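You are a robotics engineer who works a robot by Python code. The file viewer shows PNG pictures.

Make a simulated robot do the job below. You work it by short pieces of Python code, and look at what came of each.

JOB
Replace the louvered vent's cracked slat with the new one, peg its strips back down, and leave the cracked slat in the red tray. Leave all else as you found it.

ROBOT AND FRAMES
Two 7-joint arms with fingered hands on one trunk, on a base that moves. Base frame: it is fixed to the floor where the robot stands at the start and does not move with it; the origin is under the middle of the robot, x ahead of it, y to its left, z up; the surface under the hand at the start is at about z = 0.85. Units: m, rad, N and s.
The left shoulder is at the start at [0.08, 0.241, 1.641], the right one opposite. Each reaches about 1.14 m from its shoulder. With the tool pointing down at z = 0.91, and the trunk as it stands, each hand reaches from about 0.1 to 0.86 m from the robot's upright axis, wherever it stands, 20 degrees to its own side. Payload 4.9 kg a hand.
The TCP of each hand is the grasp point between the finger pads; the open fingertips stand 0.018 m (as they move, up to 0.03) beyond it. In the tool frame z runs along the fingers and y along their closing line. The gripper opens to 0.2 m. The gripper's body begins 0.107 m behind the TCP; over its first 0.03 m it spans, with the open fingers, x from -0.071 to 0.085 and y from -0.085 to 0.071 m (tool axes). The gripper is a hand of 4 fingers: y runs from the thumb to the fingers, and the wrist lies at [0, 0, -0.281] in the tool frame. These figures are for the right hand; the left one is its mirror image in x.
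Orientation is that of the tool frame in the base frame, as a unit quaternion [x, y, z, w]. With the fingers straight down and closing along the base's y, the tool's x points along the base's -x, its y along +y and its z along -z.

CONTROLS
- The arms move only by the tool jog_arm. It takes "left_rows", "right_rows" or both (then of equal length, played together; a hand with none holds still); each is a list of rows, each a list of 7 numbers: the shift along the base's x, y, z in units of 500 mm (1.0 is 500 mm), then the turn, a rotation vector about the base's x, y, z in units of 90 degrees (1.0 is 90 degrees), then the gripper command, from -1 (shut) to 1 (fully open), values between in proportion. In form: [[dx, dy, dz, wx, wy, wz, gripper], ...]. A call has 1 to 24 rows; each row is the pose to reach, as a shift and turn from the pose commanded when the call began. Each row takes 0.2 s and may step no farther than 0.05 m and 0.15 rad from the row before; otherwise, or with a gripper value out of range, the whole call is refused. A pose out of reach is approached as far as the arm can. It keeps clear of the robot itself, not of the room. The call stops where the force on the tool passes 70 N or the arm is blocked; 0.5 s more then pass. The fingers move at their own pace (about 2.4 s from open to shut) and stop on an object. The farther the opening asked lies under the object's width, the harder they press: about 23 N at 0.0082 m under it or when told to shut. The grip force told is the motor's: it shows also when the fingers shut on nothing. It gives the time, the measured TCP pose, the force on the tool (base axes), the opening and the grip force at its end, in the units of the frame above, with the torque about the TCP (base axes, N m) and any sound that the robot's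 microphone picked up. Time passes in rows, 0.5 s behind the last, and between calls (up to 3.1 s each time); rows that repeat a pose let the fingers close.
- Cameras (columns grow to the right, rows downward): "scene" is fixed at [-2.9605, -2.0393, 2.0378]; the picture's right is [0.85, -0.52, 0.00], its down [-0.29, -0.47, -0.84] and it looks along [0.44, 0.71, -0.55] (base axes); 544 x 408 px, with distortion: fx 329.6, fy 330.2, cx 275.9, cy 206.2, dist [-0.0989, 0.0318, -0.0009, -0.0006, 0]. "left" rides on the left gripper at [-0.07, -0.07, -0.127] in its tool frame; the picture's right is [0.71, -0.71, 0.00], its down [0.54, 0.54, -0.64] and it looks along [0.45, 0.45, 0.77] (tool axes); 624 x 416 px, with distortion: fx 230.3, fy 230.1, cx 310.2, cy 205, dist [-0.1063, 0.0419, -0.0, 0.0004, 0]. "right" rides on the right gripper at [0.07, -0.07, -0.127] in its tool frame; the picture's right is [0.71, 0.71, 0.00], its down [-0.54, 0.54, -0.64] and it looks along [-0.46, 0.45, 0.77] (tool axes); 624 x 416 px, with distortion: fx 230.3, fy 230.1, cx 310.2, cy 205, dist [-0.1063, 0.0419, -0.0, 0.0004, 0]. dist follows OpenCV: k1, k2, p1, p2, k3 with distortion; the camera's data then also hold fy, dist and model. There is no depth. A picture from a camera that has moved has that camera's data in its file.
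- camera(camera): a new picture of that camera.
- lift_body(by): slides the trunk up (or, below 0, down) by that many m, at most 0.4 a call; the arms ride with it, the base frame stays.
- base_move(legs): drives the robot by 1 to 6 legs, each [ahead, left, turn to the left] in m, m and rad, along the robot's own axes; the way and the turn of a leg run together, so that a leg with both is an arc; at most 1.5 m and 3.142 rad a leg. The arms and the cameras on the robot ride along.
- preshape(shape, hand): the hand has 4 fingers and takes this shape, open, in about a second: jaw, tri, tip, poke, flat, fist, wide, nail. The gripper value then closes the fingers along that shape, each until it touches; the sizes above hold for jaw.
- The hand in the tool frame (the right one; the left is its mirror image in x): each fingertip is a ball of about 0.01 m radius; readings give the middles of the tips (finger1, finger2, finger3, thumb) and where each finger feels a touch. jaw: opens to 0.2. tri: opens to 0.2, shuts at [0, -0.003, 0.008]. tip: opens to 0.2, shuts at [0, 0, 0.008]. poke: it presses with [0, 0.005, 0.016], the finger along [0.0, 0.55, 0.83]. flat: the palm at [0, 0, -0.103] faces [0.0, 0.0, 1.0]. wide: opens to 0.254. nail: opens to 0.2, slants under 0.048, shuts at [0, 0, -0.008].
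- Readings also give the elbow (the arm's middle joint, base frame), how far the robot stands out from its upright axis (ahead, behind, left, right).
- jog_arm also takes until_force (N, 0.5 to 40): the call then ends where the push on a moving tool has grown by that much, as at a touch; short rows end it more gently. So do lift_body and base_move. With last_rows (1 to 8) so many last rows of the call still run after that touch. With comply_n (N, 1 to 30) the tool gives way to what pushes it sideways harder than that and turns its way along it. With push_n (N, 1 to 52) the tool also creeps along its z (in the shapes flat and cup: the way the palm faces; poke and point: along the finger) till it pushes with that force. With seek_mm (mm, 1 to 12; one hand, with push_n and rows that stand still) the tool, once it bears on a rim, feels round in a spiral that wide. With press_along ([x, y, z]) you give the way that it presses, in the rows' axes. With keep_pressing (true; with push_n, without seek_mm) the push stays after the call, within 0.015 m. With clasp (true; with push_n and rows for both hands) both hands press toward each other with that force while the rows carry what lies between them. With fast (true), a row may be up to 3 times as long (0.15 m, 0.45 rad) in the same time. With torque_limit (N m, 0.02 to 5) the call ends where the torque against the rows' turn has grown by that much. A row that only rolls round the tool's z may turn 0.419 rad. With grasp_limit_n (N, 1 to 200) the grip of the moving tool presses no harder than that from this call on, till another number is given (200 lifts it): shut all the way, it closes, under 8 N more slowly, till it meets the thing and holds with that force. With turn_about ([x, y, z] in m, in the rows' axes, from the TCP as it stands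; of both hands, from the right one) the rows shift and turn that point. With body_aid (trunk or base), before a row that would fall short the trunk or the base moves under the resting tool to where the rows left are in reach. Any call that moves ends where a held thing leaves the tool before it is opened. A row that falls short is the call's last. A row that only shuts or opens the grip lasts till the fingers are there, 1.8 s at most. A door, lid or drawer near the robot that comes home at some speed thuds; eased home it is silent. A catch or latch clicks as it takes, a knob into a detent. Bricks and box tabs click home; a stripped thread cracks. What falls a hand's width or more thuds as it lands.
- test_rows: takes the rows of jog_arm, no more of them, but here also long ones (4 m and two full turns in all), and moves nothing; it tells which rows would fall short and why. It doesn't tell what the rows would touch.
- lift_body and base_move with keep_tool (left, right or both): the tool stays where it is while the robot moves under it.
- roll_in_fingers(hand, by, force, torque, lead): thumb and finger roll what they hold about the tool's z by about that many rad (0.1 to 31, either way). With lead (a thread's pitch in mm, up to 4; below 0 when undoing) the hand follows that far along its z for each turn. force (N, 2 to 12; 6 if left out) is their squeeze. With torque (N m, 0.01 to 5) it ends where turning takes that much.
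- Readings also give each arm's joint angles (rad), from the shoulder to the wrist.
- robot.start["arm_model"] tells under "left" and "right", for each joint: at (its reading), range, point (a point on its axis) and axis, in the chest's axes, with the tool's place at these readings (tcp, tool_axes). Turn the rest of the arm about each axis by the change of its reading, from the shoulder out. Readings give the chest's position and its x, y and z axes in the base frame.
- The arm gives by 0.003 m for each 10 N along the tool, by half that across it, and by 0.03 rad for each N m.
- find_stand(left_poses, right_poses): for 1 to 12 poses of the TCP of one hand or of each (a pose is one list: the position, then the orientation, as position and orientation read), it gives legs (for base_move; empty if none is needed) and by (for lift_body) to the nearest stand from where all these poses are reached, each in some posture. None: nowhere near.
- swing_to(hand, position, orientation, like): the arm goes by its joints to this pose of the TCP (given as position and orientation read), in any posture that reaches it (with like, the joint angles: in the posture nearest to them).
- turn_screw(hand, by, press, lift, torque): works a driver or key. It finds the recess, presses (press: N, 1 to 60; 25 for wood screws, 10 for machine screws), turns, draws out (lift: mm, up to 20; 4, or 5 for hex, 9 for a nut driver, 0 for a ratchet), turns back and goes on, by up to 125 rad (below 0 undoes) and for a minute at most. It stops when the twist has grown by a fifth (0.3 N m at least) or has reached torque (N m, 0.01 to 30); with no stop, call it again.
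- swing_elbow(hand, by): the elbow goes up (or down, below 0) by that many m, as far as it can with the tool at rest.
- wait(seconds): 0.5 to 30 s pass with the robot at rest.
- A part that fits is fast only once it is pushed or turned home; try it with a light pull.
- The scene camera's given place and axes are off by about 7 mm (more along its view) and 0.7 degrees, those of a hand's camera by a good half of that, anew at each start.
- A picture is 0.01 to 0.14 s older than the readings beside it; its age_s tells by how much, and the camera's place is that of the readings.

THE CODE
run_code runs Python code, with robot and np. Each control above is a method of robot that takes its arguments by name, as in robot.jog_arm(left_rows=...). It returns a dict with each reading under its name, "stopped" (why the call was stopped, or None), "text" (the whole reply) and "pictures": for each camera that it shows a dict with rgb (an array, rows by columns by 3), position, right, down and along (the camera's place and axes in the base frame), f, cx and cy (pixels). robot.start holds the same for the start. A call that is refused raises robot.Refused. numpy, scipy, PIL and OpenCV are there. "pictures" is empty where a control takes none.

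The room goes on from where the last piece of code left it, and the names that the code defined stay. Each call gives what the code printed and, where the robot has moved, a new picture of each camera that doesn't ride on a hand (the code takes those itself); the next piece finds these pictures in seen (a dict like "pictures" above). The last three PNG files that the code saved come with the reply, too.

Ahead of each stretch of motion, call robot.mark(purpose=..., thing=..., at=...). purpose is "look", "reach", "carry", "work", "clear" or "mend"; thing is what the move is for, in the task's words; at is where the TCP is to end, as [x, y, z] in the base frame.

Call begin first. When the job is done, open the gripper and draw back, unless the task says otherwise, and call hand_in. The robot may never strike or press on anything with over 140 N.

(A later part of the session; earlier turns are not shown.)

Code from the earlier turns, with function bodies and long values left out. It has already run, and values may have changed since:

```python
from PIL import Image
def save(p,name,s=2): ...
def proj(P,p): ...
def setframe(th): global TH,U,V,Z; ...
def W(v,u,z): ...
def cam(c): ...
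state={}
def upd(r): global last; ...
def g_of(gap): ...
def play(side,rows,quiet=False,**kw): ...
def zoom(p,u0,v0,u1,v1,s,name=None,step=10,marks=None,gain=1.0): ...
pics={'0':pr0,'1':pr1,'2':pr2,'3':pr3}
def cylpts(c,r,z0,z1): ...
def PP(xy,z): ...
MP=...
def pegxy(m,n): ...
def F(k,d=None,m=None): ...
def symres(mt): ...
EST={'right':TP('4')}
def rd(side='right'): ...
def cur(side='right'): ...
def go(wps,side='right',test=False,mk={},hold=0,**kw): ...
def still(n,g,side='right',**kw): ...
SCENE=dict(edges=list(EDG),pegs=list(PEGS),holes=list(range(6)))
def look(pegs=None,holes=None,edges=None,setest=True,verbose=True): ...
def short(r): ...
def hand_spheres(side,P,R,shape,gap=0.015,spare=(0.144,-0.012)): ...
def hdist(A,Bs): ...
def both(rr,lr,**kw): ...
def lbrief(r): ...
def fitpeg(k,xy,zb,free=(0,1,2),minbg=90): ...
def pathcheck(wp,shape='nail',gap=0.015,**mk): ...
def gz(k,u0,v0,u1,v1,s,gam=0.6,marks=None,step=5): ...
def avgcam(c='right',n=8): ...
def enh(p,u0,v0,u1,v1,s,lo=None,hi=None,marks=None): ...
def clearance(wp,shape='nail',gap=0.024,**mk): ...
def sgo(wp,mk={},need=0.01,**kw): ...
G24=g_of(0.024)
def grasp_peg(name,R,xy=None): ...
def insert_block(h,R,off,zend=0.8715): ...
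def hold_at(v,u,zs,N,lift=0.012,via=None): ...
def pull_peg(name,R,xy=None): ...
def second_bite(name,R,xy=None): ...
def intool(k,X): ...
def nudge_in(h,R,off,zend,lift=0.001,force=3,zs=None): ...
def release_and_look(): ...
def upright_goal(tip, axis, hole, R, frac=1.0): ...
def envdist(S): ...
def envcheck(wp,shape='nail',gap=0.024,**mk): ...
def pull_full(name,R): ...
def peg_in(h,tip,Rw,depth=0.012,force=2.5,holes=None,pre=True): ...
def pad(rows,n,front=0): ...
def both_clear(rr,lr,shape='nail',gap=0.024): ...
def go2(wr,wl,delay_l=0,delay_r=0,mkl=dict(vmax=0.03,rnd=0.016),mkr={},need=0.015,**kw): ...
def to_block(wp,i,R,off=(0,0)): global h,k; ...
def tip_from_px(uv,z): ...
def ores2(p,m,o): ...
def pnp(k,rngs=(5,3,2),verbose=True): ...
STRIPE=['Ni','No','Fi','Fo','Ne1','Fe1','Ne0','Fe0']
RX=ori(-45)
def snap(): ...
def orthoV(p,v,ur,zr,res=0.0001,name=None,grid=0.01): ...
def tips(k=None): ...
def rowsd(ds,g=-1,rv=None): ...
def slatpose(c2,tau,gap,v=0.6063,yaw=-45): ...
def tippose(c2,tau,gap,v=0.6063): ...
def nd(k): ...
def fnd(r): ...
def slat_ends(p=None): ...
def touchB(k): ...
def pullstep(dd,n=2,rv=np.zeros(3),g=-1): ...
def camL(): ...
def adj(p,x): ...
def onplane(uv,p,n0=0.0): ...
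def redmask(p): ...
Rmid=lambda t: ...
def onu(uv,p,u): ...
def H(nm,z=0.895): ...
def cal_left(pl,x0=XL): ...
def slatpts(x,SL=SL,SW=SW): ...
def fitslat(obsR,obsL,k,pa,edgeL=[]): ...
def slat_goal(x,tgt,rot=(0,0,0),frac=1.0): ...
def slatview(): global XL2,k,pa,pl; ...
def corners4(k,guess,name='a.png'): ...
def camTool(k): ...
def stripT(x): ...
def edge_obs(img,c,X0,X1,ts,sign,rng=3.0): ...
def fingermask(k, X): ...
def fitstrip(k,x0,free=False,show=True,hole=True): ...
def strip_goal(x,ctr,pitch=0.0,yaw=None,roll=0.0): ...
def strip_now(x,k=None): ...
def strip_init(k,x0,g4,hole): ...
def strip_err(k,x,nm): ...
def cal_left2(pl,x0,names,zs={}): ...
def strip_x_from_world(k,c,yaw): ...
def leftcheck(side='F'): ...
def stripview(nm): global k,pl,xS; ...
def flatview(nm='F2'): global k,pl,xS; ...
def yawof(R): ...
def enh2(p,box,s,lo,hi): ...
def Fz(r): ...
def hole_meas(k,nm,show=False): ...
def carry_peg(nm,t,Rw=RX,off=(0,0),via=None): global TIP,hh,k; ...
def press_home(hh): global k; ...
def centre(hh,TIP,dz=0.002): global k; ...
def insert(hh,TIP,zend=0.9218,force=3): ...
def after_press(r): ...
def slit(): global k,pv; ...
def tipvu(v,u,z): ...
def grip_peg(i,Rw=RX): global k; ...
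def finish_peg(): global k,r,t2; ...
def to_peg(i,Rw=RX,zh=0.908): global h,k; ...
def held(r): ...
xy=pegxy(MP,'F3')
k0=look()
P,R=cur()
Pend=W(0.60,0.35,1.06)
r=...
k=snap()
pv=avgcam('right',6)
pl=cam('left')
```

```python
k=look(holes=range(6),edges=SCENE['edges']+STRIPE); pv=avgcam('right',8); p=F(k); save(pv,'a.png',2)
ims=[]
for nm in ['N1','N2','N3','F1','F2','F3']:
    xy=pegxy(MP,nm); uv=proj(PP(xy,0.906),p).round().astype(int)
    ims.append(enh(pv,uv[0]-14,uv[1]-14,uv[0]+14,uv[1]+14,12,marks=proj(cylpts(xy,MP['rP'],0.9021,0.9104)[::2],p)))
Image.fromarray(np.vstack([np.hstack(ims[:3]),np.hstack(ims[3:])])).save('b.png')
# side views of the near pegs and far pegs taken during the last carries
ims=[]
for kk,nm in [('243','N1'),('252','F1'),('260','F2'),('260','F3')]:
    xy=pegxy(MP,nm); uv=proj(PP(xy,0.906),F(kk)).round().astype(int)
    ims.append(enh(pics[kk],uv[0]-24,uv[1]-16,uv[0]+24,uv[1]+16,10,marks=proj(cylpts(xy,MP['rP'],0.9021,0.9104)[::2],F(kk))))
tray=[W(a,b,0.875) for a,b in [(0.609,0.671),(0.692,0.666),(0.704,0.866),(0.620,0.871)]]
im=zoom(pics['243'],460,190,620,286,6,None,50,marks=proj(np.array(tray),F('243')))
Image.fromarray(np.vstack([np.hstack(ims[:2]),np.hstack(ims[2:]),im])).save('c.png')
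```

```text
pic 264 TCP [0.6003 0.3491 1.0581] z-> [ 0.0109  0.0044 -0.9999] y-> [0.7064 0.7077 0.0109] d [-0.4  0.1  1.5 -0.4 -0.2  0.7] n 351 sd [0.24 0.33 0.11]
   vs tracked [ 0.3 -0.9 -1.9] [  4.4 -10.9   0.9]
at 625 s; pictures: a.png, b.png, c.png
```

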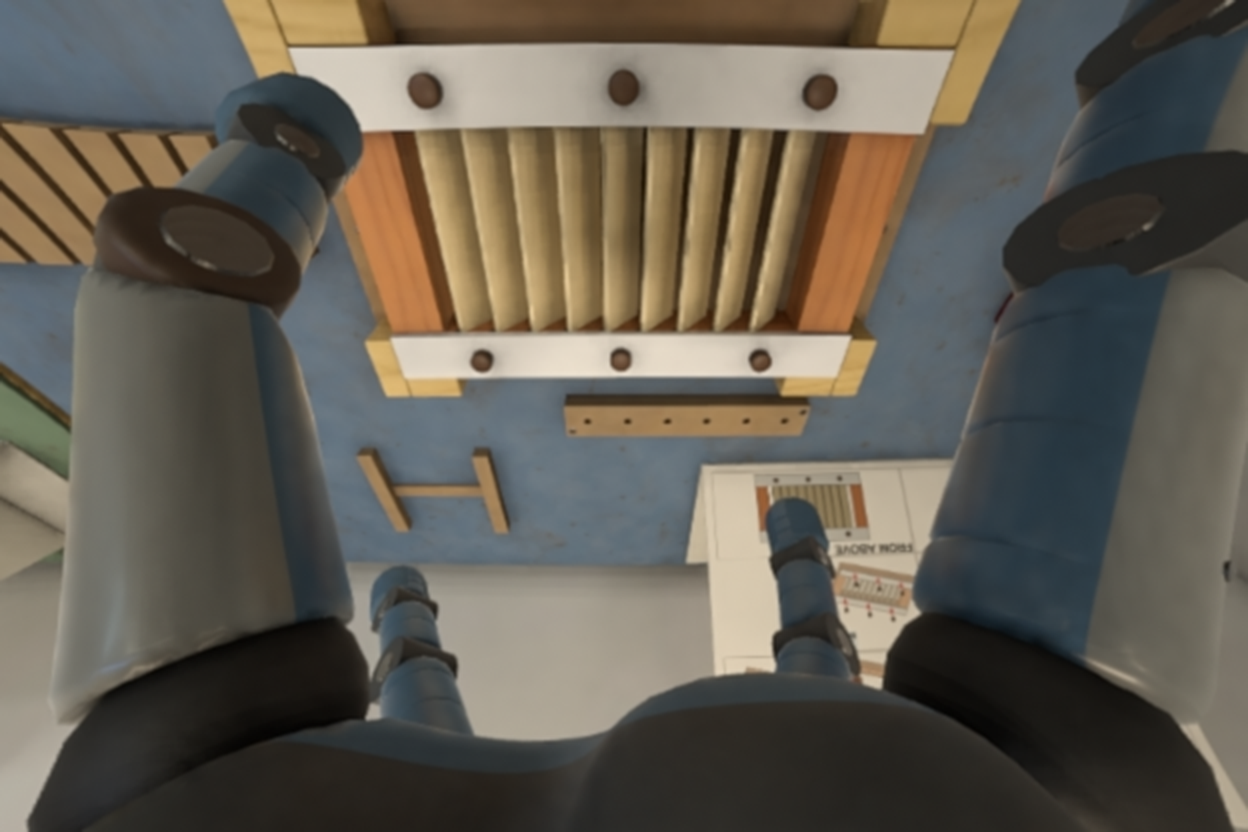

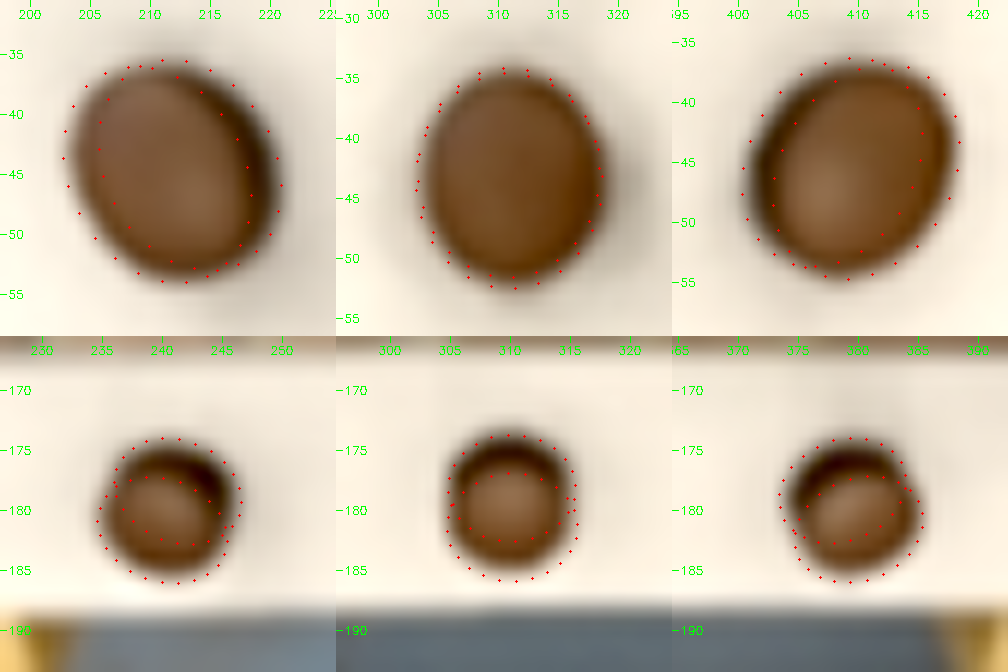

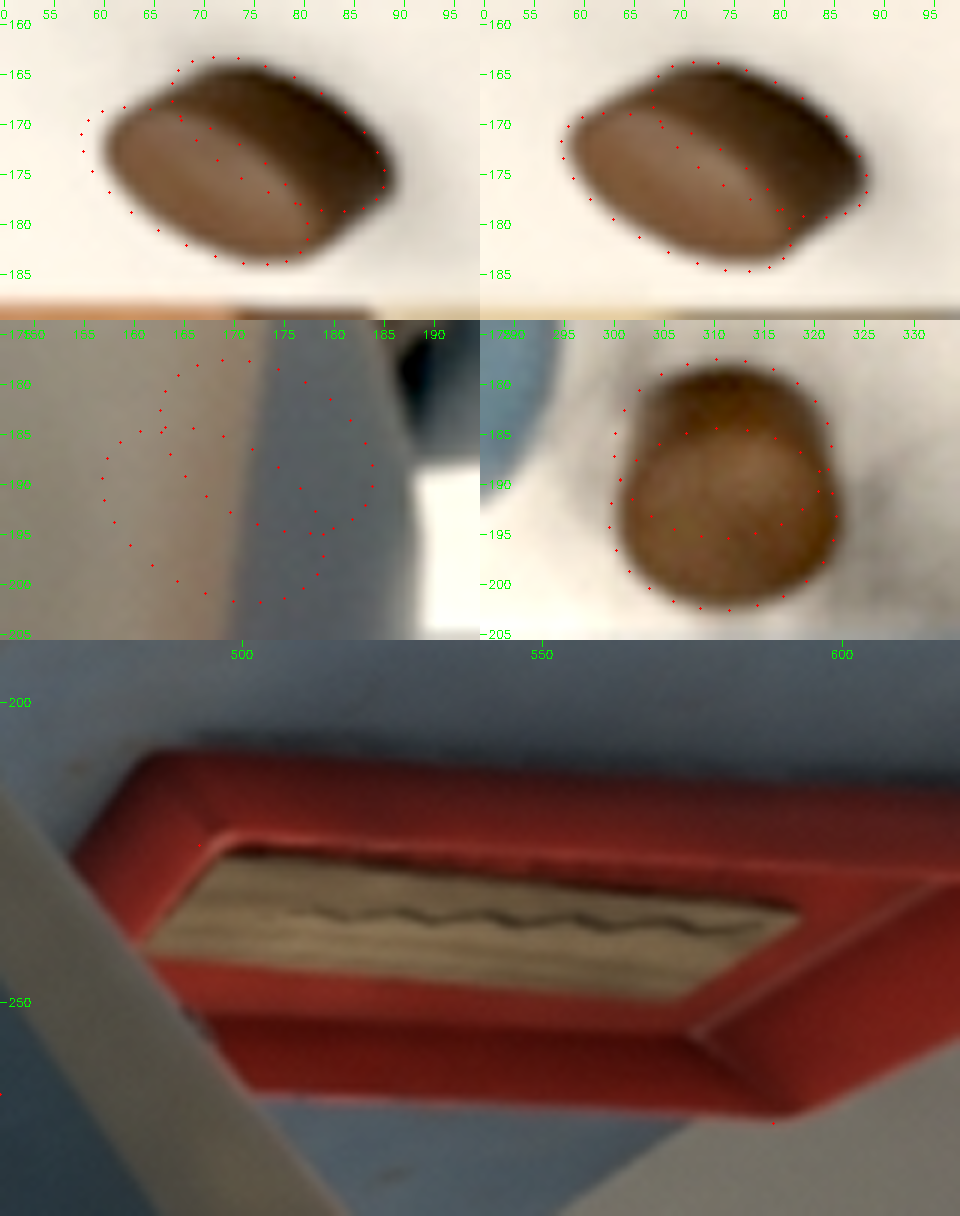

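Request:
hand_in()

```text
Handed in.
```

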